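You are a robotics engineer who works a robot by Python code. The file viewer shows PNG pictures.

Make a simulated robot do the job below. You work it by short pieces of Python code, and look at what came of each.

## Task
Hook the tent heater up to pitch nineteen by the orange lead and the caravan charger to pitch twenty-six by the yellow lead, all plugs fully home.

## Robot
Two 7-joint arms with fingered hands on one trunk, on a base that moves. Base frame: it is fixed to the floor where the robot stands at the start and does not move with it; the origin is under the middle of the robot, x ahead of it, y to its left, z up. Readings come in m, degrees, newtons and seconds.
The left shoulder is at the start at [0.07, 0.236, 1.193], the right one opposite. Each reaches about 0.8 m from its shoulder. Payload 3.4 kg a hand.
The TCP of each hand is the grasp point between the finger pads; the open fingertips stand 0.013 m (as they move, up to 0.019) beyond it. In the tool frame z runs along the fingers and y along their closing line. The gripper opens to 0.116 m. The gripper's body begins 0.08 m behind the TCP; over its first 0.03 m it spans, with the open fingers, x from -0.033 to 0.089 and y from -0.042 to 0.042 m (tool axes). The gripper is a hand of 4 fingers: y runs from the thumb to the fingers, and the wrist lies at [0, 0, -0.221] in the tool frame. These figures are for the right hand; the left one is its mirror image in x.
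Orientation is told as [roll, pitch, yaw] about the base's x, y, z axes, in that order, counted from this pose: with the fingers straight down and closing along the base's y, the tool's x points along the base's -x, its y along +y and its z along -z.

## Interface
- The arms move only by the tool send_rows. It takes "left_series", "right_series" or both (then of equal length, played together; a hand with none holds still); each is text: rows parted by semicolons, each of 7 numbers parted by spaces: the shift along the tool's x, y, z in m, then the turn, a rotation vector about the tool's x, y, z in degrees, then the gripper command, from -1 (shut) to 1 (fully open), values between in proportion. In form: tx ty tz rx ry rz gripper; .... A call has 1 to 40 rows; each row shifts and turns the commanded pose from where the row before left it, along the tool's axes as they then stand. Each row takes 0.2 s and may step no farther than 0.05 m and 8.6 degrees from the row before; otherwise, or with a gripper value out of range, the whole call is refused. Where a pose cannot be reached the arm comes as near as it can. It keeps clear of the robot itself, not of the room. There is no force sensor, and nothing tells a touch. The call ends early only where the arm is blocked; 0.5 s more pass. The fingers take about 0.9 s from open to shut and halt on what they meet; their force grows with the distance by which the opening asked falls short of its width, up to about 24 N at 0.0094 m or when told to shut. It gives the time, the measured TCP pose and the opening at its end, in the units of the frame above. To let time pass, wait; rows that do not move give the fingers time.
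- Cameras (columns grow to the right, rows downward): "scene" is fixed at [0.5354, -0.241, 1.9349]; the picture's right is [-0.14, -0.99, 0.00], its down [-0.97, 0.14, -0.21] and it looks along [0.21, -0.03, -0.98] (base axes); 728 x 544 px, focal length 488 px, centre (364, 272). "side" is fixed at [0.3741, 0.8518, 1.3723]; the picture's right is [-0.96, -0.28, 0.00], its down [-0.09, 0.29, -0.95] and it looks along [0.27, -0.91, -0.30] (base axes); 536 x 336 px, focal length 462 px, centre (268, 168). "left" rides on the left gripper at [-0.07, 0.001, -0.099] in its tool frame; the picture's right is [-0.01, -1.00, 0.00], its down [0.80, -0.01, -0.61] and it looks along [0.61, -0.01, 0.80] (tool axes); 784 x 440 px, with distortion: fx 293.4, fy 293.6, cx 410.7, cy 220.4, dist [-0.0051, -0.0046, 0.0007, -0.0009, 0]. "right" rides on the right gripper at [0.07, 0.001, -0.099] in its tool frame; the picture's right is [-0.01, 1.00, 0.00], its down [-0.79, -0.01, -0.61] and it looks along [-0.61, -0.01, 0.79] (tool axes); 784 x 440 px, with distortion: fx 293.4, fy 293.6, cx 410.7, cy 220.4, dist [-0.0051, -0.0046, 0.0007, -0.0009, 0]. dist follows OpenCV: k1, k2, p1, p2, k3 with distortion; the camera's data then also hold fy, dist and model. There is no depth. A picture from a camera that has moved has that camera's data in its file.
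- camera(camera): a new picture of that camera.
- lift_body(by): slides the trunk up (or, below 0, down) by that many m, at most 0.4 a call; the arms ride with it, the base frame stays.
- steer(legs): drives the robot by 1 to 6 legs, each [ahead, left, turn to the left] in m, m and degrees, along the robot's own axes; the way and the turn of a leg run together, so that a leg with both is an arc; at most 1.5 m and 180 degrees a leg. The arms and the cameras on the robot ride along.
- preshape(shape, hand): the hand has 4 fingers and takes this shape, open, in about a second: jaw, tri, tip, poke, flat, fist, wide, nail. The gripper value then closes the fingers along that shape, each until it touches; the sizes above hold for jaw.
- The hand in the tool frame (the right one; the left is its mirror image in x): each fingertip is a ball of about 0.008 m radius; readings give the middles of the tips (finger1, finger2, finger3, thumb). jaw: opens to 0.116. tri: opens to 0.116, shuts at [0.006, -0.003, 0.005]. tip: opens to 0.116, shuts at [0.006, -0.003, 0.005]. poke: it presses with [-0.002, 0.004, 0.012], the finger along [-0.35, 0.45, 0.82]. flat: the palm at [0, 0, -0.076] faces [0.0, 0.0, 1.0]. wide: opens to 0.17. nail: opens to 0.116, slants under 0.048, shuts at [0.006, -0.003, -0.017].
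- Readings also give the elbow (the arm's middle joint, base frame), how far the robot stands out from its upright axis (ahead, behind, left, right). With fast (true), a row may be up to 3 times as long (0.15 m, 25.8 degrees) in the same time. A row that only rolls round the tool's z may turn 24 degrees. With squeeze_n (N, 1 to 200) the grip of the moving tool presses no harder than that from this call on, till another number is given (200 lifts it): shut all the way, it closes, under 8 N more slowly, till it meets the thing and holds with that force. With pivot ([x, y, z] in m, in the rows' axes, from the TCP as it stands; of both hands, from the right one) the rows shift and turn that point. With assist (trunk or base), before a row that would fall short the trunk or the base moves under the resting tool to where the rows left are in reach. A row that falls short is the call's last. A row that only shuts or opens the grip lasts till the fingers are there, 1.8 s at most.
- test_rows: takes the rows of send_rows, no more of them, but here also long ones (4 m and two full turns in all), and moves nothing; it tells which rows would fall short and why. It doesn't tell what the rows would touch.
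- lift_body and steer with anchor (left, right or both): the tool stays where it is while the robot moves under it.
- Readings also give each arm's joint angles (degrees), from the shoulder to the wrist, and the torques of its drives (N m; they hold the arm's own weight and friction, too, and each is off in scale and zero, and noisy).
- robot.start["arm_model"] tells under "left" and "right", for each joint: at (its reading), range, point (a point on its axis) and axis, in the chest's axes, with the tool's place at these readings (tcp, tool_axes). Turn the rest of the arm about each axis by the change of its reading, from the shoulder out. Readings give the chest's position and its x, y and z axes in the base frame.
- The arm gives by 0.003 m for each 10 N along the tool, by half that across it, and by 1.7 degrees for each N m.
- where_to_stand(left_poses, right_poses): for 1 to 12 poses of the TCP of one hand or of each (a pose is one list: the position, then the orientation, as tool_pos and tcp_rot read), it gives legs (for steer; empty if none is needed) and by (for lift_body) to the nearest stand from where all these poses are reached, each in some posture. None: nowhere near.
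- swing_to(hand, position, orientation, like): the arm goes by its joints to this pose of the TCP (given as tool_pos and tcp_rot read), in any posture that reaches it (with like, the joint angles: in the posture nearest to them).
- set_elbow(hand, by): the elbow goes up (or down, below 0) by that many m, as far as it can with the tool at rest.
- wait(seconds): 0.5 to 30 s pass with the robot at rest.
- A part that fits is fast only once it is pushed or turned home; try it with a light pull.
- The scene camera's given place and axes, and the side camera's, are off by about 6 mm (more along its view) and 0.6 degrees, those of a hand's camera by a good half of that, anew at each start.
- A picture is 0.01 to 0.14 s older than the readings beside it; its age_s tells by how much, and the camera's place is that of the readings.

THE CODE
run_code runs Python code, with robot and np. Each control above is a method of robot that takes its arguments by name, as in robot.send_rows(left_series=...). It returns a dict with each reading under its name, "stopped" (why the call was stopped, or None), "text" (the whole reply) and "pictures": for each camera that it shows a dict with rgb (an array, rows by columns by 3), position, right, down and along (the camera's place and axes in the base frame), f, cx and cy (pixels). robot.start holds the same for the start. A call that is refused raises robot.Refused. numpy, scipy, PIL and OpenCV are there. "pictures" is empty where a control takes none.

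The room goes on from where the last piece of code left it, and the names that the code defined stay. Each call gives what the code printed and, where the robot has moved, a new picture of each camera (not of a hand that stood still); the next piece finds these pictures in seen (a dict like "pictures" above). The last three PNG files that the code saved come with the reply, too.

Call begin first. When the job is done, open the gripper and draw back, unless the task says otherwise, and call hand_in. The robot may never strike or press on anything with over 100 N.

Request:
begin()

```text
The code runs in /workdir/runs/start0.
time: 0.0
left_tool_pos: [0.4695, 0.025, 1.0918]
left_tcp_rot: [0.0, 0.0, 0.0]
left_opening: 0.116
left_shape: jaw
left_fingertips: [[-0.0183, 0.0662, 0.0052], [0.0184, 0.0663, 0.0051], [0.0191, -0.0663, 0.0053], [-0.0193, -0.0657, 0.0049]]
left_joint angles: [95.3, 16.6, -75.0, 85.0, -86.3, 106.8, -20.4]
left_joint torques: [15.87, 0.18, 5.44, -0.26, 0.0, 0.0, 0.01]
left_elbow: [0.3368, 0.2916, 1.2268]
right_tool_pos: [0.3903, -0.2832, 1.0678]
right_tcp_rot: [0.0, 0.1, 0.0]
right_opening: 0.1158
right_shape: jaw
right_fingertips: [[0.0192, 0.0663, 0.0054], [-0.0197, 0.0665, 0.0048], [-0.019, -0.0661, 0.0049], [0.0197, -0.0655, 0.0046]]
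right_joint angles: [65.8, 66.5, -43.8, 121.0, -86.0, 115.1, 141.4]
right_joint torques: [9.19, 2.72, 6.63, 0.0, 0.08, -0.02, 0.03]
right_elbow: [0.1963, -0.4774, 1.1601]
trunk travel left (down, up): [-0.7, 0.24]
robot x, y, heading: [0.0018, 0.0014, -0.0]
stands out: [0.565, 0.263, 0.355, 0.555]
chest position: [0.0029, -0.0013, 1.1933]
chest axes: [[1.0, 0.0, -0.0028], [0.0, 1.0, 0.0011], [0.0028, -0.0011, 1.0]]
at 0 s; pictures: scene, right, left, side
```

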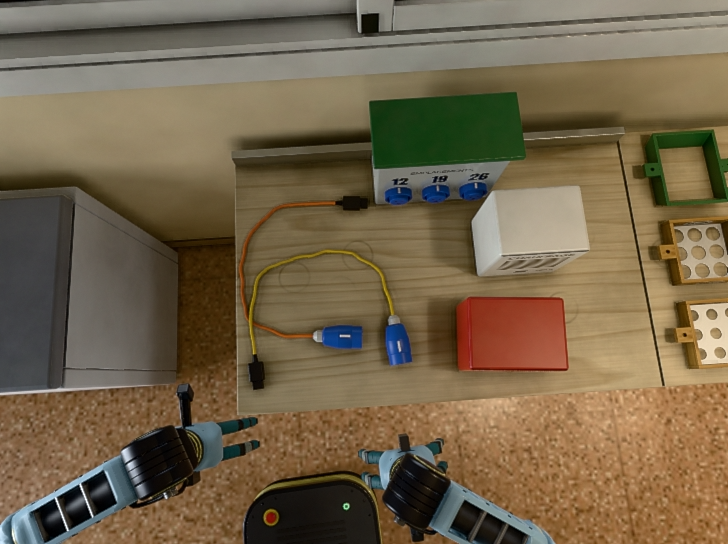

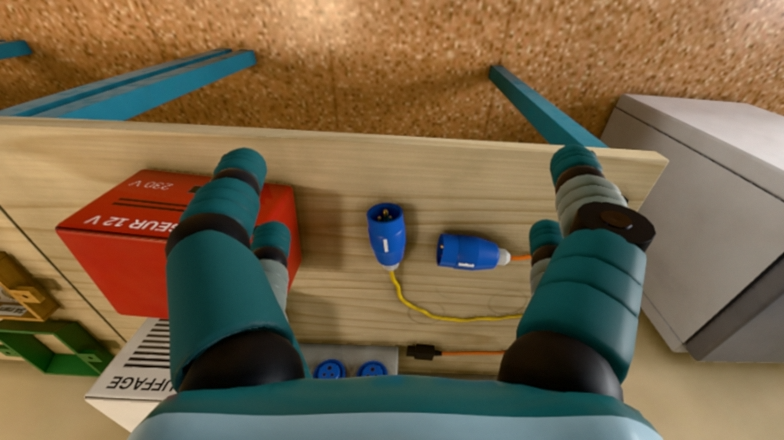

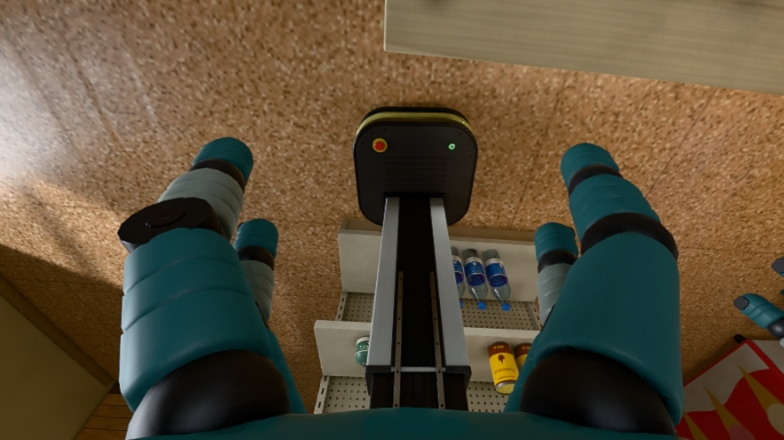

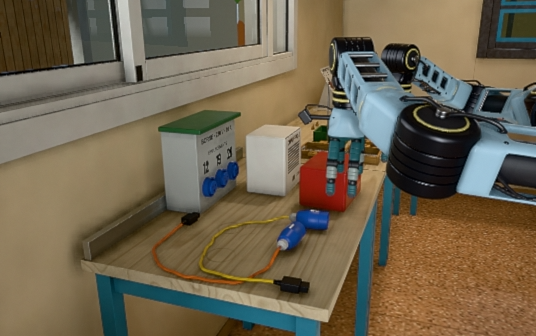

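```python
from PIL import Image
import cv2, json
print(robot.start.keys())
P=robot.start['pictures']
for k,v in P.items():
    print(k,{a:(b if a!='rgb' else b.shape) for a,b in v.items()})
print(robot.start['arm_model'])
def crop(p,box,s,name):
    im=Image.fromarray(p['rgb']).crop(box)
    im=im.resize((int(im.width*s),int(im.height*s)),Image.LANCZOS); im.save(name)
crop(P['scene'],(220,80,640,420),3,'a.png')
crop(P['side'],(130,90,390,320),4.5,'b.png')
crop(P['right'],(40,140,560,440),2.5,'c.png')
```

```text
dict_keys(['stopped', 'text', 'time', 'left_tool_pos', 'left_tcp_rot', 'left_opening', 'left_shape', 'left_fingertips', 'left_joint angles', 'left_joint torques', 'left_elbow', 'right_tool_pos', 'right_tcp_rot', 'right_opening', 'right_shape', 'right_fingertips', 'right_joint angles', 'right_joint torques', 'right_elbow', 'trunk travel left (down, up)', 'robot x, y, heading', 'stands out', 'chest position', 'chest axes', 'pictures', 'arm_model'])
scene {'position': array([ 0.5354, -0.241 ,  1.9349]), 'right': array([-0.1399, -0.9902,  0.    ]), 'down': array([-0.9683,  0.1368, -0.209 ]), 'along': array([ 0.2069, -0.0292, -0.9779]), 'f': 487.8, 'cx': 364.0, 'cy': 272.0, 'age_s': 0.04, 'rgb': (544, 728, 3)}
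right {'position': array([ 0.3222, -0.2831,  1.1647]), 'right': array([8.8e-03, 1.0e+00, 3.0e-04]), 'down': array([ 0.7958, -0.0071,  0.6056]), 'along': array([ 0.6056, -0.0051, -0.7958]), 'f': 293.4, 'cx': 410.7, 'cy': 220.4, 'fy': 293.6, 'dist': array([-0.0051, -0.0046,  0.0007, -0.0009,  0.    ]), 'model': 'radial', 'age_s': 0.022, 'rgb': (440, 784, 3)}
left {'position': array([0.5402, 0.0243, 1.1922]), 'right': array([ 0.0096, -1.    , -0.0011]), 'down': array([-0.7953, -0.0083,  0.6061]), 'along': array([-0.606 , -0.005 , -0.7953]), 'f': 293.4, 'cx': 410.7, 'cy': 220.4, 'fy': 293.6, 'dist': array([-0.0051, -0.0046,  0.0007, -0.0009,  0.    ]), 'model': 'radial', 'age_s': 0.018, 'rgb': (440, 784, 3)}
side {'position': array([0.3741, 0.8518, 1.3723]), 'right': array([-0.96  , -0.2801,  0.    ]), 'down': array([-0.085 ,  0.2913, -0.9528]), 'along': array([ 0.2669, -0.9147, -0.3035]), 'f': 461.6, 'cx': 268.0, 'cy': 168.0, 'age_s': 0.042, 'rgb': (336, 536, 3)}
{'left': {'at': [95.27, 16.62, -75.05, 85.0, -86.33, 106.76, -20.44], 'range': [[-66.0, 170.0], [-23.0, 147.0], [-147.0, 147.0], [2.0, 144.0], [-164.0, 164.0], [-115.0, 115.0], [-172.0, 172.0]], 'point': [[0.0667, 0.1705, 0.0001], [0.0667, 0.2374, 0.0], [0.145, 0.2608, 0.0074], [0.3348, 0.2891, 0.0329], [0.3937, 0.2125, 0.063], [0.4625, 0.0273, 0.123], [0.4627, 0.0273, 0.068]], 'axis': [[0.0, -1.0, 0.0011], [-0.0946, 0.0011, 0.9955], [-0.9539, -0.2862, -0.0903], [0.1649, -0.2483, -0.9546], [-0.333, 0.897, -0.2908], [0.9371, 0.3492, 0.004], [-0.0046, 0.0009, 1.0]], 'slides': [False, False, False, False, False, False, False], 'tcp': [0.4635, 0.0271, -0.0984], 'tool_axes': [[-1.0, 0.0001, -0.0046], [0.0001, 1.0, -0.0009], [0.0046, -0.0009, -1.0]]}, 'right': {'at': [65.77, 66.52, -43.79, 120.95, -86.02, 115.11, 141.44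], 'range': [[-66.0, 170.0], [-23.0, 147.0], [-147.0, 147.0], [2.0, 144.0], [-164.0, 164.0], [-115.0, 115.0], [-172.0, 172.0]], 'point': [[0.0667, -0.1679, 0.0005], [0.0667, -0.2348, 0.0005], [0.0965, -0.3101, -0.0127], [0.1913, -0.4778, -0.0322], [0.2677, -0.4275, 0.0111], [0.3838, -0.2812, 0.099], [0.384, -0.2813, 0.044]], 'axis': [[0.0, -1.0, 0.0011], [-0.4079, -0.001, -0.913], [0.3638, -0.9173, -0.1616], [-0.3222, -0.2867, 0.9022], [0.5624, 0.7087, 0.426], [-0.7821, 0.6232, -0.0043], [0.0046, -0.0012, -1.0]], 'slides': [False, False, False, False, False, False, False], 'tcp': [0.3848, -0.2815, -0.1224], 'tool_axes': [[-1.0, -0.0002, -0.0046], [-0.0002, 1.0, -0.0012], [0.0046, -0.0012, -1.0]]}}
at 0 s; pictures: a.png, b.png, c.png
```

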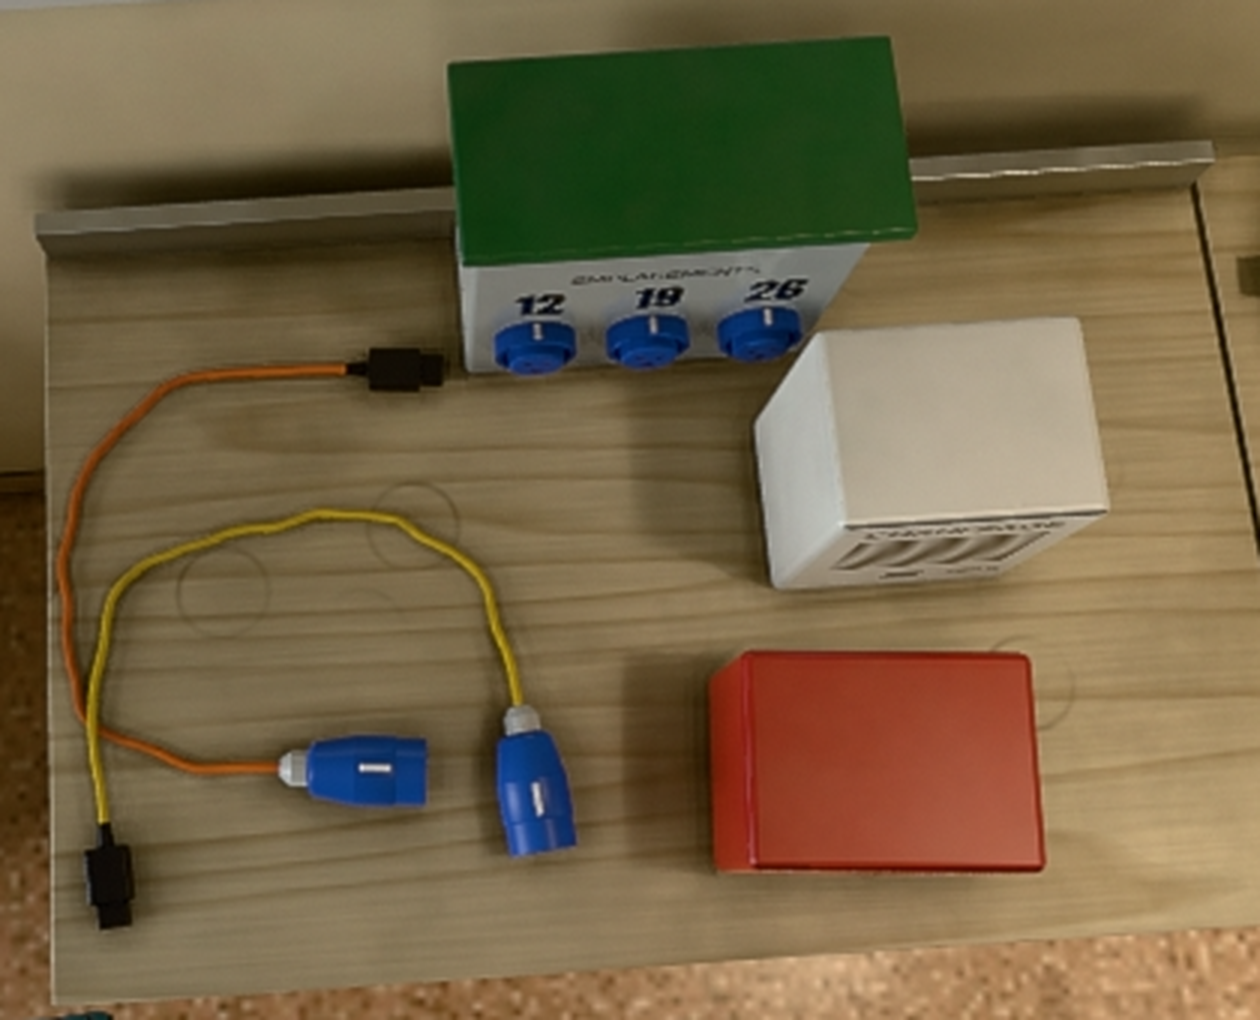

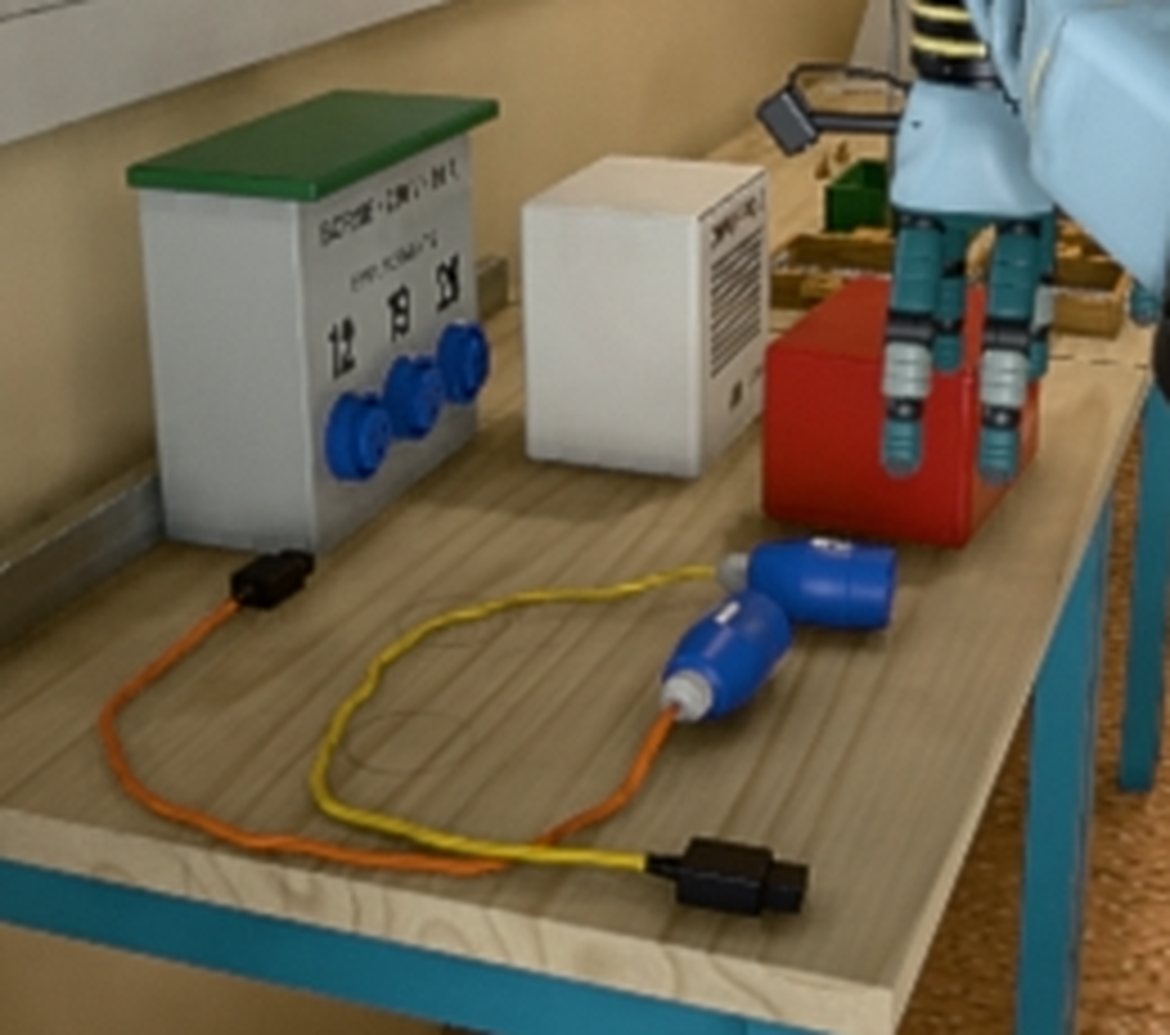

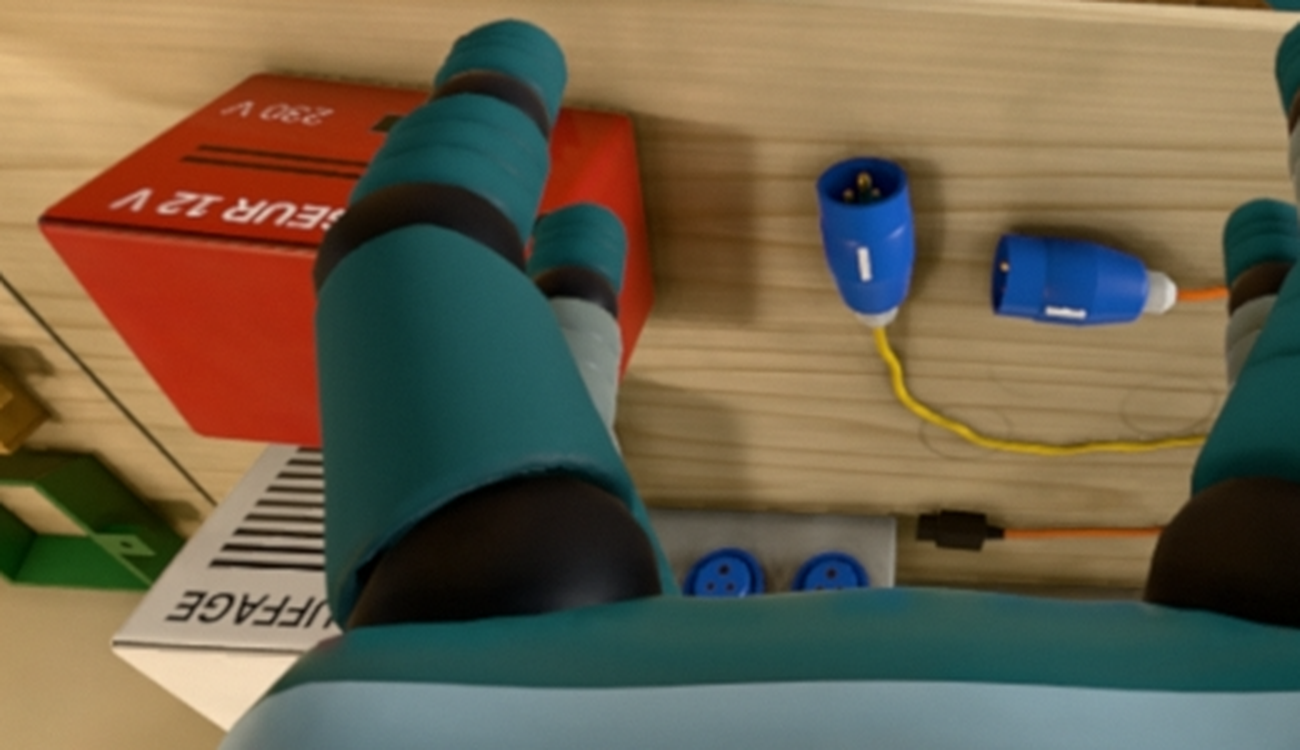

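```python
from scipy.spatial.transform import Rotation as Rot
np.set_printoptions(precision=4,suppress=True,linewidth=150)
def K_of(p): return np.array([[p['f'],0,p['cx']],[0,p.get('fy',p['f']),p['cy']],[0,0,1.]])
def Rc(p): return np.array([p['right'],p['down'],p['along']]).T
def ray(p,u,v):
    d=p.get('dist',None)
    if d is not None:
        xy=cv2.undistortPoints(np.array([[[u,v]]],float),K_of(p),np.array(d,float))[0,0]
    else: xy=[(u-p['cx'])/p['f'],(v-p['cy'])/p['f']]
    r=Rc(p)@np.array([xy[0],xy[1],1.]); return np.array(p['position']),r/np.linalg.norm(r)
def proj(p,X):
    X=np.atleast_2d(np.array(X,float)); c=(X-p['position'])@Rc(p)
    d=p.get('dist',None)
    uv,_=cv2.projectPoints(c,np.zeros(3),np.zeros(3),K_of(p),np.array(d,float) if d is not None else np.zeros(5))
    return uv[:,0,:].squeeze()
def onz(p,u,v,z):
    o,r=ray(p,u,v); return o+r*(z-o[2])/r[2]
def onplane(p,u,v,P0,n):
    o,r=ray(p,u,v); return o+r*((np.array(P0)-o)@n)/(r@n)
def tri(*obs):
    A=np.zeros((3,3));b=np.zeros(3);rs=[]
    for p,u,v in obs:
        o,r=ray(p,u,v);M=np.eye(3)-np.outer(r,r);A+=M;b+=M@o;rs.append((o,r))
    X=np.linalg.solve(A,b)
    return X,np.array([np.linalg.norm(np.cross(X-o,r)) for o,r in rs])
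S,D,Rr,L=P['scene'],P['side'],P['right'],P['left']
a=lambda u,v:(S,220+u/3,80+v/3)
b=lambda u,v:(D,130+u/4.5,90+v/4.5)
c=lambda u,v:(Rr,40+u/2.5,140+v/2.5)
print('table corner',tri(a(55,1003),b(893,990),(Rr,668,157),(L,386,50)))
print('yellow mark',tri(a(540,798),b(832,546),c(864,264)))
print('orange mark',tri(a(375,768),b(727,612),c(1065,312)))
print('pillar bot L',tri(a(468,372),b(316,553),c(895,516)))
print('roof front L',tri(a(464,262),b(316,183)))
print('roof front R',tri(a(916,233),b(497,101)))
print('sock12',tri(a(535,362),b(374,437),c(832,580)))
print('sock19',tri(a(648,356),b(428,396),c(723,578)))
print('sock26',tri(a(760,348),b(476,359)))
print('heater top FL',tri(a(845,526),b(698,217)))
print('heater top FR',tri(a(1108,512),b(766,168),c(113,645)))
print('heater top BL',tri(a(818,334),b(524,207)))
print('heater bot FL',tri(a(775,588),b(698,477)))
print('heater inlet',tri(a(901,573),b(736,396)))
print('chg top BL',tri(a(748,653),b(768,347)))
print('chg top FR',tri(a(1045,868),c(42,221)))
print('chg bot FL',tri(a(716,870),b(962,547),c(632,115)))
print('orange iec',tri(a(395,368),b(270,572),c(962,530)))
print('yellow iec',tri(a(108,872),b(725,860)))
```

```text
table corner (array([0.4887, 0.0486, 0.8145]), array([0.0049, 0.0074, 0.0013, 0.0053]))
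yellow mark (array([ 0.5855, -0.323 ,  0.8701]), array([0.0046, 0.0047, 0.0047]))
orange mark (array([ 0.6236, -0.2096,  0.8706]), array([0.0032, 0.0034, 0.003 ]))
pillar bot L (array([ 0.9304, -0.3214,  0.8219]), array([0.0051, 0.0015, 0.0056]))
roof front L (array([ 0.9134, -0.3147,  1.0779]), array([0.0001, 0.0001]))
roof front R (array([ 0.8935, -0.5993,  1.0785]), array([0.0007, 0.0007]))
sock12 (array([ 0.9062, -0.3678,  0.8896]), array([0.005 , 0.0026, 0.006 ]))
sock19 (array([ 0.8996, -0.4523,  0.8912]), array([0.0049, 0.0025, 0.0064]))
sock26 (array([ 0.8944, -0.5412,  0.8938]), array([0.0005, 0.0005]))
heater top FL (array([ 0.724 , -0.5378,  1.0161]), array([0.0012, 0.0012]))
heater top FR (array([ 0.7126, -0.7031,  1.0145]), array([0.0057, 0.0032, 0.0084]))
heater top BL (array([ 0.8573, -0.5474,  1.0121]), array([0.001, 0.001]))
heater bot FL (array([ 0.7226, -0.5377,  0.8191]), array([0.0021, 0.0021]))
heater inlet (array([ 0.7148, -0.6247,  0.8543]), array([0.002, 0.002]))
chg top BL (array([ 0.6594, -0.4778,  0.9434]), array([0.0021, 0.0021]))
chg top FR (array([ 0.4964, -0.6437,  0.9397]), array([0.0061, 0.0061]))
chg bot FL (array([ 0.5187, -0.4473,  0.825 ]), array([0.0047, 0.0037, 0.0057]))
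orange iec (array([ 0.9369, -0.2636,  0.8318]), array([0.0059, 0.0023, 0.0061]))
yellow iec (array([ 0.5767, -0.0069,  0.8343]), array([0.0041, 0.0041]))
at 0 s; pictures: none, as the robot has not moved
```

```python
R0=np.diag([-1.,1,-1])
def Rof(rpy): return Rot.from_euler('xyz',rpy,degrees=True).as_matrix()@R0
def rpyof(R): return Rot.from_matrix(R@R0).as_euler('xyz',degrees=True)
ST={'r':robot.start}
GR={'left':1.0,'right':1.0}
def upd(r):
    if 'left_tool_pos' in r or 'right_tool_pos' in r:
        d=dict(ST['r']); d.update(r); ST['r']=d
    if r.get('stopped'): print('STOPPED:',r['stopped'])
    return r
def pose(h):
    r=ST['r']; return np.array(r[h+'_tool_pos'],float),Rof(r[h+'_tcp_rot'])
def show(h=None):
    r=ST['r']
    for k in ([h] if h else ['left','right']):
        print(k,r[k+'_tool_pos'],r[k+'_tcp_rot'],'open',r[k+'_opening'],r[k+'_shape'],'q',r[k+'_joint angles'],'elbow',r[k+'_elbow'],'tau',r[k+'_joint torques'])
    print('t',r['time'],'base',r['robot x, y, heading'],'chest',r['chest position'])
def mkrows(p0,Ra,p1,Rb,g,step=0.03,ang=7.,n=None):
    rv=Rot.from_matrix(Ra.T@Rb).as_rotvec()
    if n is None: n=max(1,int(np.ceil(max(np.linalg.norm(p1-p0)/step,np.degrees(np.linalg.norm(rv))/ang)-1e-9)))
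    rows=[];R=Ra.copy();dR=Rot.from_rotvec(rv/n).as_matrix()
    for i in range(n):
        t=R.T@((p1-p0)/n); rows.append(list(t)+list(np.degrees(rv/n))+[g]); R=R@dR
    return rows
def txt(rows): return '; '.join(' '.join('%.6f'%x for x in r) for r in rows)
def send(h,rows,**kw):
    r=None
    for i in range(0,len(rows),40):
        r=upd(robot.send_rows(**{h+'_series':txt(rows[i:i+40])},**kw))
        if r.get('stopped'): break
    GR[h]=rows[-1][6]
    return r
def path(h,wps,g=None,step=0.03,ang=7.,start=None):
    p,R=pose(h) if start is None else start; rows=[]
    for w in wps:
        p1=np.array(w[0],float); R1=R if (len(w)<2 or w[1] is None) else (Rof(w[1]) if np.ndim(w[1])==1 else w[1])
        rows+=mkrows(p,R,p1,R1,GR[h] if g is None else g,step,ang); p,R=p1,R1
    return rows
def go(h,*wps,g=None,step=0.03,ang=7.,**kw):
    return send(h,path(h,wps,g,step,ang),**kw)
def test(h,*wps,step=0.03,ang=7.):
    rows=path(h,wps,None,step,ang)
    r=robot.test_rows(**{h+'_series':txt(rows)}); print(len(rows),'rows:',r['text']); return r
def cam(n):
    r=robot.camera(camera=n); return r['pictures'][n]
for nm,uv in dict(edgeL=(238,414),edgeR=(664,386),backL=(236,165),backR=(618,141)).items(): print(nm,onz(S,*uv,0.82))
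for nm,uv in dict(FL=(752,866),FR=(1045,868),BR=(1030,655),BL=(748,653)).items(): print('chg',nm,onz(*a(*uv),0.942))
for nm,uv in dict(FL=(845,526),FR=(1108,512),BR=(1079,318),BL=(818,334)).items(): print('heat',nm,onz(*a(*uv),1.014))
for z in (0.1,0.2,0.3): print(z,onz(S,310,472,z),onz(L,415,108,z),onz(L,355,140,z),onz(L,478,140,z))
print('legs',onz(Rr,495,72,0),onz(Rr,252,57,0),onz(Rr,28,48,0))
print(robot.where_to_stand(right_poses=[[0.83,-0.535,0.89,0,-30,-4],[0.83,-0.45,0.89,0,-30,-4],[0.58,-0.32,0.85,0,0,0]])['text'])
```

```text
edgeL [0.4937 0.0449 0.82  ]
edgeR [ 0.4209 -0.8993  0.82  ]
backL [ 1.0809 -0.001   0.82  ]
backR [ 1.0121 -0.9444  0.82  ]
chg FL [ 0.5202 -0.454   0.942 ]
chg FR [ 0.4917 -0.6468  0.942 ]
chg BR [ 0.6332 -0.6691  0.942 ]
chg BL [ 0.6617 -0.4778  0.942 ]
heat FL [ 0.7256 -0.5382  1.014 ]
heat FR [ 0.7109 -0.7093  1.014 ]
heat BR [ 0.8444 -0.7216  1.014 ]
heat BL [ 0.8577 -0.5466  1.014 ]
0.1 [ 0.2341 -0.0055  0.1   ] [0.2205 0.0066 0.1   ] [0.0973 0.2369 0.1   ] [ 0.1023 -0.2398  0.1   ]
0.2 [ 0.2506 -0.0183  0.2   ] [0.2497 0.0082 0.2   ] [0.1378 0.2175 0.2   ] [ 0.1424 -0.2156  0.2   ]
0.3 [ 0.267  -0.0312  0.3   ] [0.279  0.0099 0.3   ] [0.1784 0.198  0.3   ] [ 0.1825 -0.1914  0.3   ]
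legs [0.5379 0.0201 0.    ] [ 0.4818 -0.8414  0.    ] [ 0.4324 -1.6289  0.    ]
legs: [[0.225, -0.15, 0.0]]
by: 0.0
at 0 s; pictures: scene, side
```

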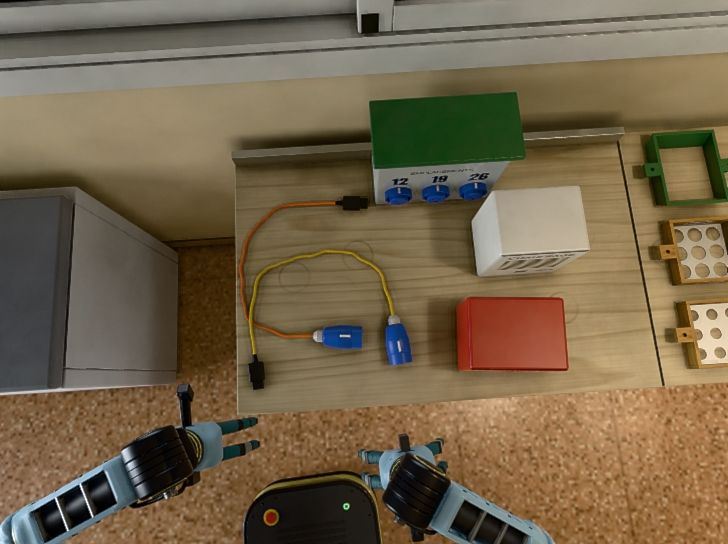

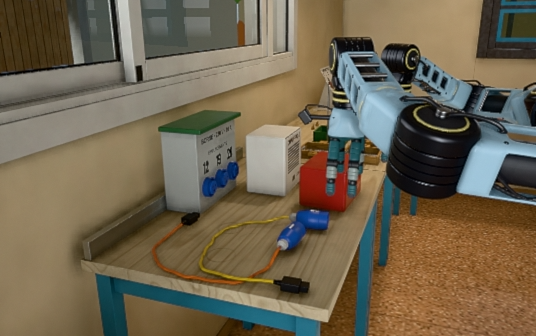

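```python
r=upd(robot.steer(legs=[[0.0,-0.30,0],[0.15,0,-4.4]]))
show()
```

```text
left [0.6197, -0.3191, 1.0921] [0.2, 0.2, -4.7] open 0.116 jaw q [95.3, 16.6, -75.1, 84.9, -86.3, 106.8, -20.5] elbow [0.5068, -0.0503, 1.2234] tau [16.56, 0.41, 5.71, -0.3, 0.04, 0.06, 0.04]
right [0.5161, -0.6215, 1.0668] [0.1, 0.2, -4.7] open 0.1158 jaw q [65.7, 66.5, -43.8, 120.8, -86.0, 115.1, 141.4] elbow [0.3032, -0.8033, 1.162] tau [9.21, 3.16, 6.59, -0.03, 0.15, -0.07, 0.02]
t 3.8 base [0.1486, -0.307, -5.0] chest [0.1527, -0.3088, 1.1934]
at 4 s; pictures: scene, right, left, side
```

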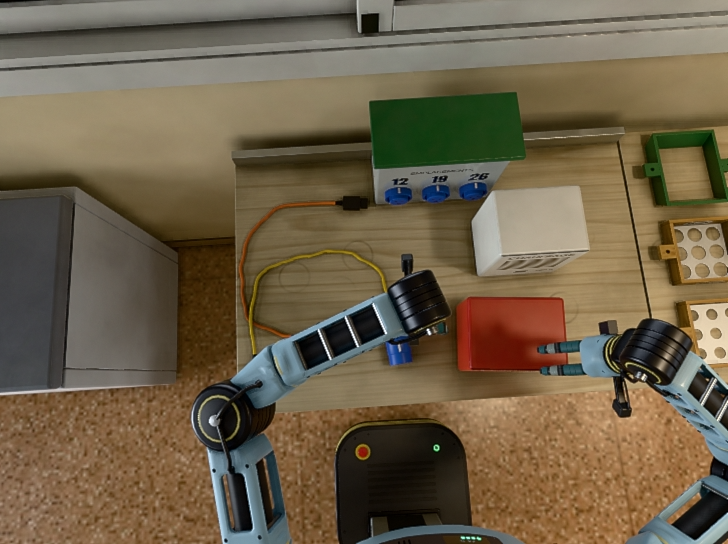

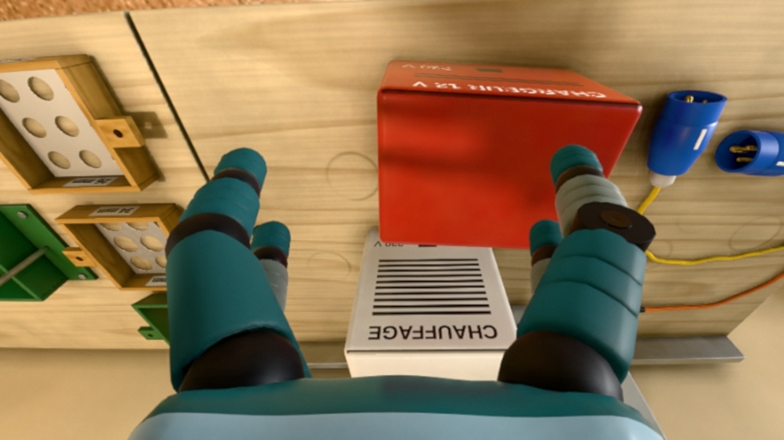

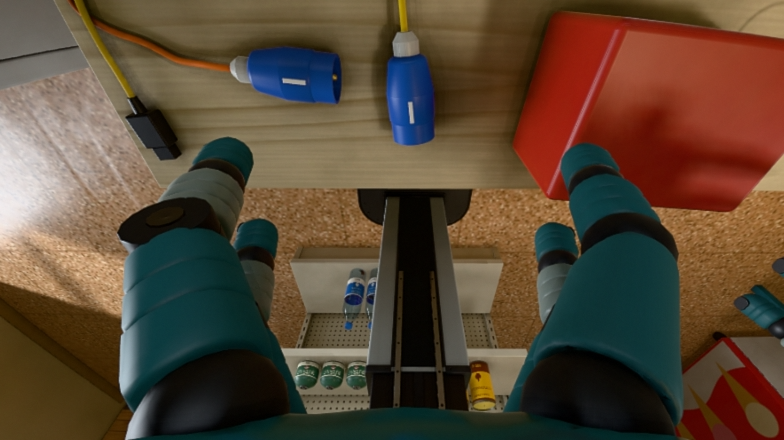

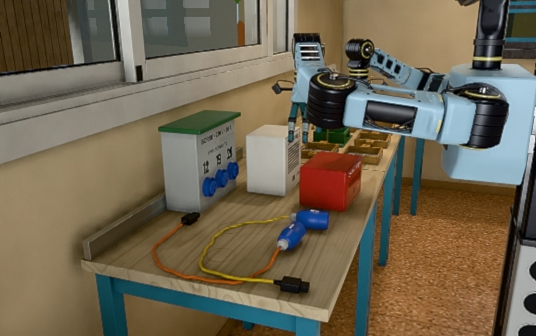

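```python
from scipy.optimize import least_squares
AM=robot.start['arm_model']
def chest():
    r=ST['r']; return np.array(r['chest position']),np.array(r['chest axes']).T
def fk(h,q,ch=None):
    m=AM[h]; cp,cR=chest() if ch is None else ch
    R=np.eye(3);t=np.zeros(3);pts=[]
    for i in range(7):
        pt=np.array(m['point'][i]);ax=np.array(m['axis'][i]);ax=ax/np.linalg.norm(ax)
        pts.append(R@pt+t)
        Ri=Rot.from_rotvec(ax*np.radians(q[i]-m['at'][i])).as_matrix()
        t=R@(pt-Ri@pt)+t; R=R@Ri
    p=R@np.array(m['tcp'])+t; Rt=R@np.array(m['tool_axes']).T
    return cp+cR@p,cR@Rt,np.array([cp+cR@x for x in pts])
def ik(h,p,R,q0=None,ch=None,w=0.0002,margin=3):
    if q0 is None: q0=ST['r'][h+'_joint angles']
    rg=np.array(AM[h]['range']);lo,hi=rg[:,0]+margin,rg[:,1]-margin
    q0=np.clip(np.array(q0,float),lo+1e-3,hi-1e-3)
    if np.ndim(R)==1: R=Rof(R)
    def f(q):
        pp,RR,_=fk(h,q,ch); return np.r_[(pp-p)*10,Rot.from_matrix(RR.T@R).as_rotvec()*2,w*(q-q0)*0.1]
    s=least_squares(f,q0,bounds=(lo,hi)); pp,RR,pts=fk(h,s.x,ch)
    return s.x,np.linalg.norm(pp-p),np.degrees(np.linalg.norm(Rot.from_matrix(RR.T@R).as_rotvec())),pts
for h in ('left','right'):
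    p,R,pts=fk(h,ST['r'][h+'_joint angles']); print(p-pose(h)[0],rpyof(R),pts[3])
LOG=[]
def snap(h,tag=''):
    r=upd(robot.camera(camera=h)); p=r['pictures'][h]; p=dict(p); p['tool']=pose(h); p['hand']=h; p['tag']=tag; LOG.append(p); return p
def Rd(h,yaw,tilt=0,roll=0):
    # camera looks toward heading 'yaw'; tilt>0 : fingers lean toward that heading; roll about the heading
    base=np.eye(3) if h=='right' else Rot.from_euler('z',180,degrees=True).as_matrix()
    return Rot.from_euler('z',yaw,degrees=True).as_matrix()@Rot.from_euler('x',roll,degrees=True).as_matrix()@Rot.from_euler('y',-tilt,degrees=True).as_matrix()@base@R0
r=robot.camera(camera='left'); print(r.keys()); print(r['text'])
for pos,yaw,tilt in [((0.62,-0.22,1.09),-5,0),((0.72,-0.35,1.0),-5,20),((0.76,-0.42,0.98),-10,20),((0.78,-0.42,0.95),-10,30)]:
    q,e,ea,pts=ik('left',np.array(pos),Rd('left',yaw,tilt),q0=[95,16,-75,85,-86,106,150]); print(q.round(0),round(e,4),round(ea,2),pts[3])
```

```text
[-0.003  -0.0006  0.001 ] [ 0.077   0.0216 -4.7324] [ 0.5104 -0.0485  1.2254]
[-0.0035  0.0004  0.0019] [ 0.0704  0.1019 -4.7936] [ 0.3038 -0.8007  1.1597]
dict_keys(['stopped', 'text', 'taken', 'pictures'])
taken
[ 93.  35. -73.  98. -85. 108. 153.] 0.0 0.0 [0.4877 0.0371 1.2151]
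[  89.   13.  -86.   78. -110.   85.  155.] 0.0 0.0 [ 0.5136 -0.0687  1.1907]
[  89.   -8.  -89.   45. -107.   77.  140.] 0.0 0.0 [ 0.4994 -0.1654  1.1889]
[  85.   -4.  -93.   53. -117.   67.  148.] 0.0 0.0 [ 0.5038 -0.1475  1.1699]
at 4 s; pictures: none, as the robot has not moved
```

```python
r=go('left',((0.62,-0.27,1.09),[0,0,85]),((0.62,-0.22,1.09),Rd('left',-5,0)),ang=8)
show('left')
p1=snap('left','s1')
r=go('left',((0.72,-0.35,1.0),Rd('left',-5,20)))
show('left')
p2=snap('left','s2')
def up(p,name,box=None,s=2,rot=False):
    im=Image.fromarray(p['rgb'])
    if box: im=im.crop(box)
    im=im.resize((int(im.width*s),int(im.height*s)),Image.BICUBIC)
    if rot: im=im.rotate(180)
    im.save(name)
up(p1,'a.png',rot=True,s=1.6);up(p2,'b.png',rot=True,s=1.6)
```

```text
left [0.6185, -0.2207, 1.0894] [0.0, 0.0, 175.0] open 0.116 jaw q [107.8, 37.0, -90.5, 98.4, -74.6, 97.9, 152.2] elbow [0.4736, 0.0459, 1.2633] tau [14.83, 0.12, 5.88, -1.51, 0.06, 0.1, 0.02]
t 9.8 base [0.1486, -0.3071, -5.0] chest [0.1511, -0.3085, 1.1913]
left [0.7207, -0.3489, 1.0015] [-0.1, 19.9, 175.0] open 0.116 jaw q [99.2, 12.7, -99.2, 78.8, -98.4, 76.6, 157.7] elbow [0.5104, -0.0688, 1.2327] tau [16.32, 0.64, 5.48, -1.0, -0.24, -0.1, 0.05]
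t 11.7 base [0.1486, -0.3071, -5.0] chest [0.1507, -0.3083, 1.1957]
at 12 s; pictures: scene, left, side, a.png, b.png
```

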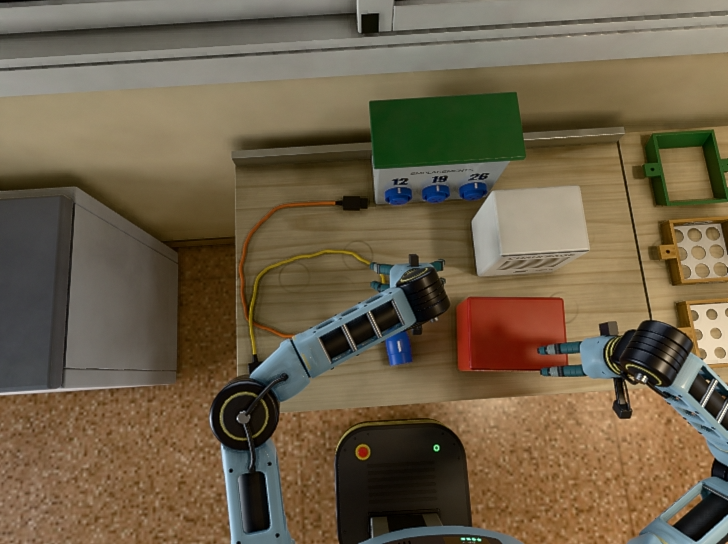

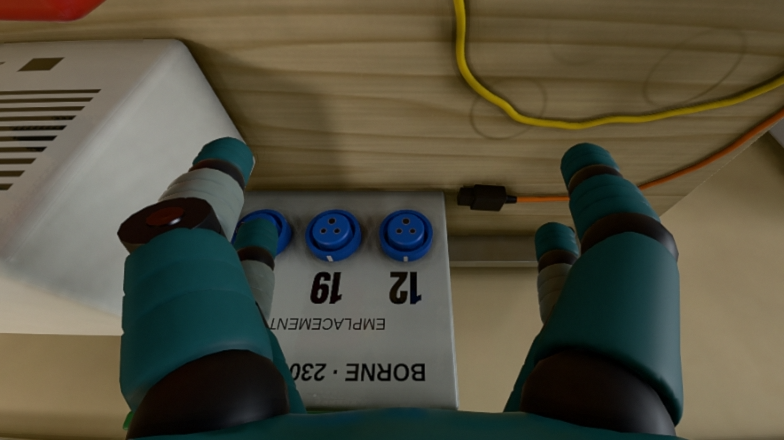

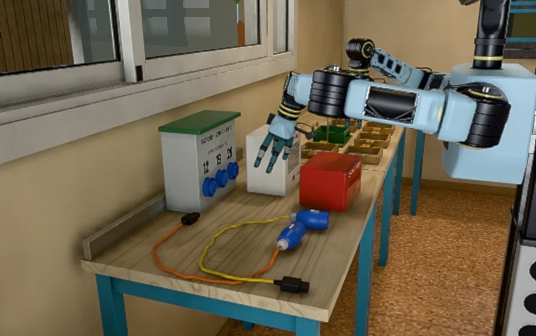

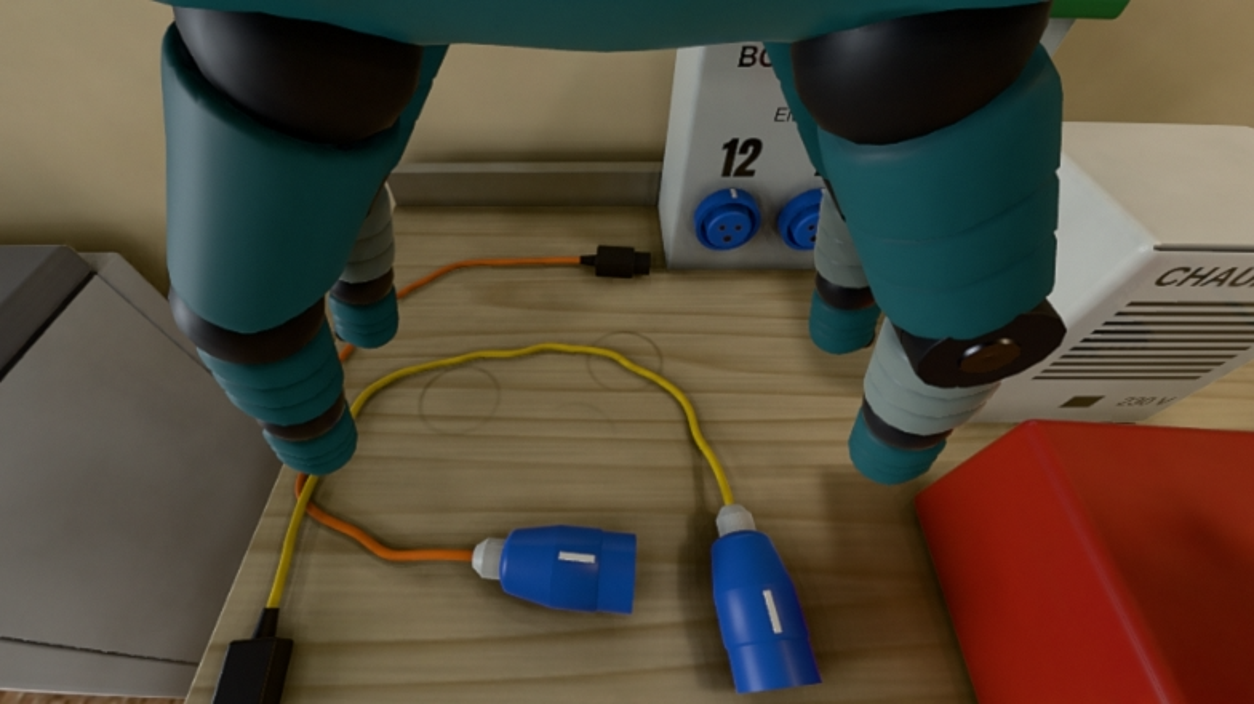

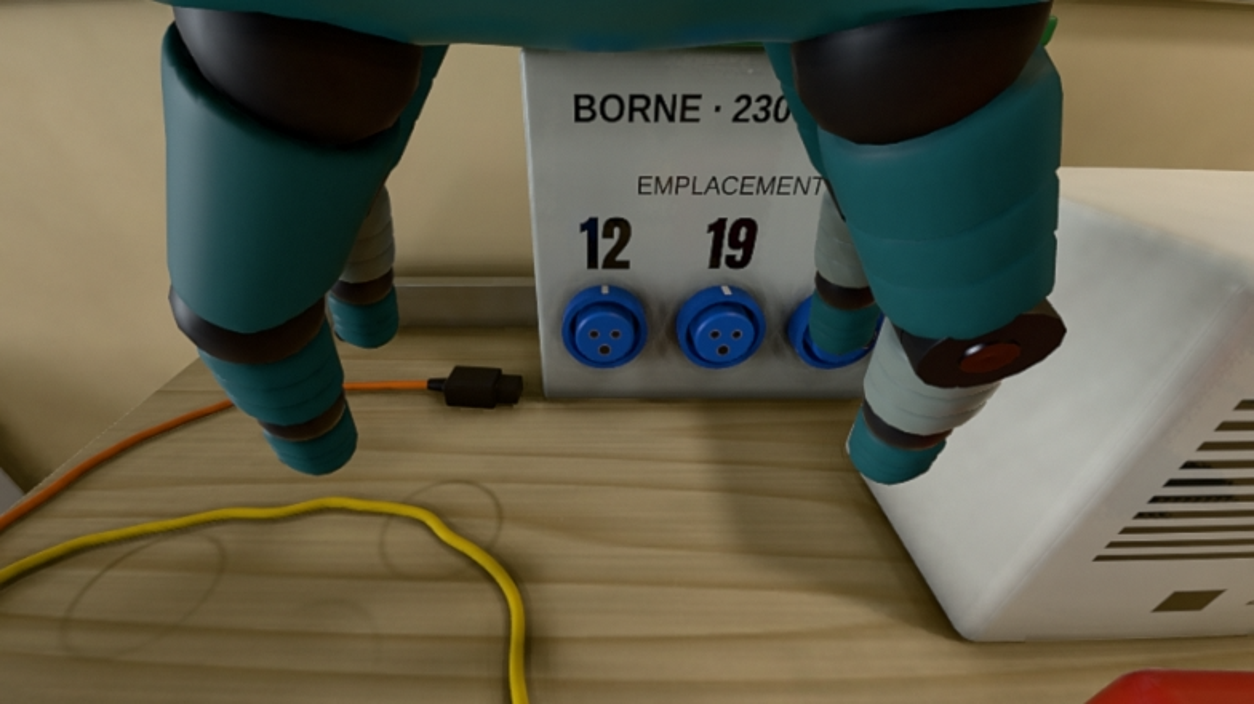

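```python
r=go('left',((0.66,-0.26,1.03),Rd('left',-5,20)))
r=upd(robot.steer(legs=[[0.09,-0.10,0]]))
show()
views=[((0.83,-0.43,0.93),-5,30),((0.85,-0.37,0.91),-25,30),((0.83,-0.41,0.97),-5,10)]
for pos,yaw,tilt in views:
    q,e,ea,pts=ik('left',np.array(pos),Rd('left',yaw,tilt)); print(q.round(0),round(e,4),round(ea,2),pts[3])
test('left',*[(pos,Rd('left',yaw,tilt)) for pos,yaw,tilt in views])
```

```text
left [0.7396, -0.3677, 1.0295] [0.3, 20.3, 174.9] open 0.116 jaw q [104.3, 35.2, -97.9, 108.2, -98.3, 80.4, 163.9] elbow [0.5612, -0.0693, 1.2513] tau [13.73, -0.37, 5.61, -1.52, -0.2, -0.04, 0.03]
right [0.5952, -0.7298, 1.0679] [0.1, 0.1, -4.9] open 0.1158 jaw q [65.5, 66.6, -43.9, 120.9, -86.2, 114.9, 141.3] elbow [0.3798, -0.9072, 1.1594] tau [9.31, 2.5, 6.5, 0.13, 0.09, -0.04, -0.04]
t 15.3 base [0.2292, -0.4153, -4.9] chest [0.2318, -0.4161, 1.1935]
[  92.   17. -106.   83. -116.   65.  165.] 0.0 0.0 [ 0.5916 -0.1541  1.1964]
[  90.   32. -106.   86. -110.   51.  134.] 0.0 0.0 [ 0.5752 -0.0873  1.1842]
[ 93.  13. -97.  63. -92.  80. 141.] 0.0 0.0 [ 0.593  -0.1763  1.2062]
13 rows: every row is in reach
left fingertips at the last pose, as now bent (base frame): [[0.807, -0.474, 0.963], [0.844, -0.477, 0.969], [0.855, -0.346, 0.969], [0.818, -0.343, 0.963]]
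at 15 s; pictures: scene, right, left, side
```

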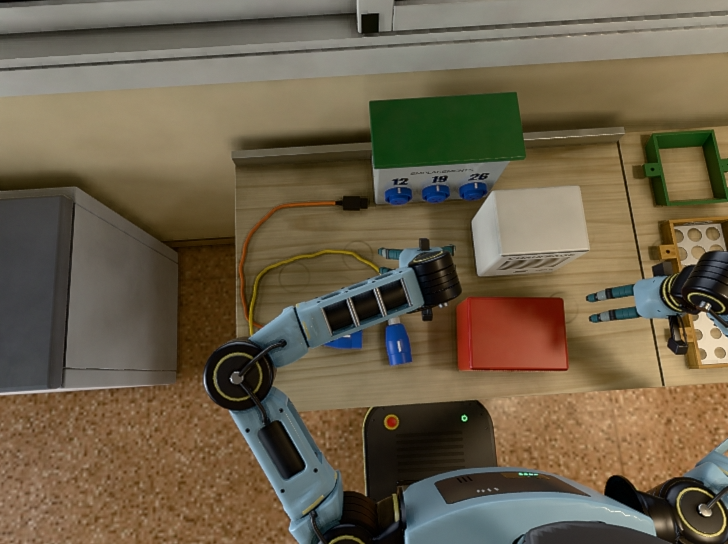

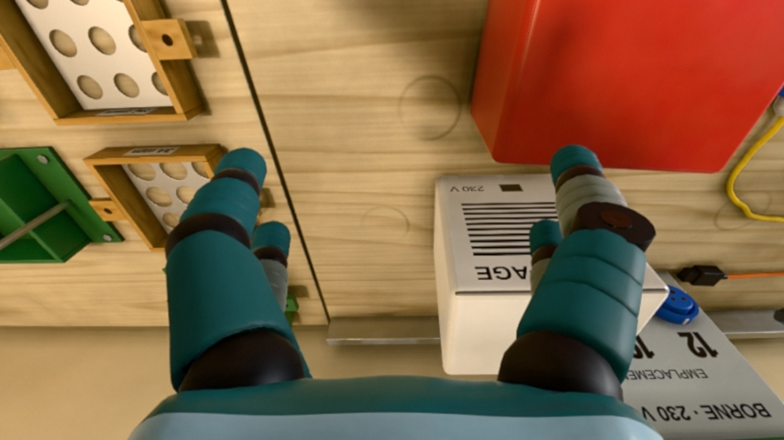

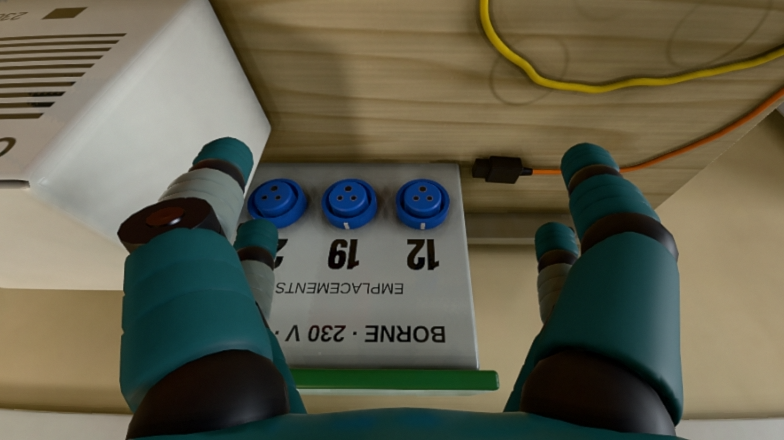

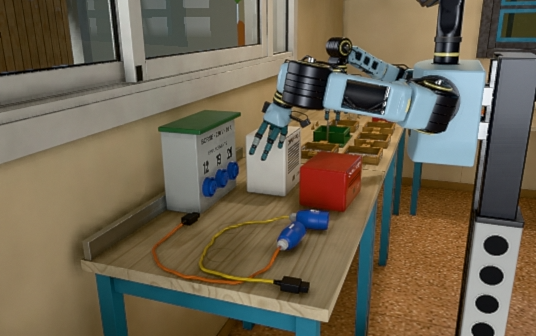

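```python
V=[snap('left','v0')]
views=[((0.83,-0.43,0.93),-8,30),((0.85,-0.37,0.91),-25,30),((0.83,-0.41,0.97),-5,10)]
for pos,yaw,tilt in views:
    go('left',(pos,Rd('left',yaw,tilt))); upd(robot.wait(seconds=0.5)); show('left'); V.append(snap('left','v'))
for i,n in enumerate('abc'): up(V[i+1],n+'.png',box=(200,100,600,380),s=3,rot=True)
```

```text
left [0.8314, -0.4295, 0.9295] [-0.1, 30.0, 171.9] open 0.116 jaw q [91.3, 19.0, -104.5, 84.8, -117.0, 64.1, 162.5] elbow [0.587, -0.1466, 1.1941] tau [17.07, 0.28, 5.55, -0.48, -0.28, -0.09, 0.01]
t 17.4 base [0.2292, -0.4153, -4.9] chest [0.232, -0.4165, 1.1935]
left [0.8486, -0.3708, 0.9106] [0.2, 30.2, 155.3] open 0.116 jaw q [90.5, 32.0, -106.4, 87.6, -111.1, 50.4, 136.2] elbow [0.574, -0.0846, 1.1907] tau [16.64, -0.38, 5.91, -0.76, -0.19, -0.22, 0.02]
t 19.2 base [0.2292, -0.4153, -4.9] chest [0.2315, -0.4151, 1.1926]
left [0.8296, -0.4108, 0.9717] [-0.2, 10.1, 175.0] open 0.116 jaw q [95.4, 13.0, -99.5, 64.4, -89.8, 78.5, 141.6] elbow [0.5938, -0.1739, 1.215] tau [17.78, 0.53, 5.07, -1.06, -0.09, -0.05, -0.01]
t 21.2 base [0.2292, -0.4153, -4.9] chest [0.2324, -0.4156, 1.195]
at 21 s; pictures: scene, left, side, a.png, b.png, c.png
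```

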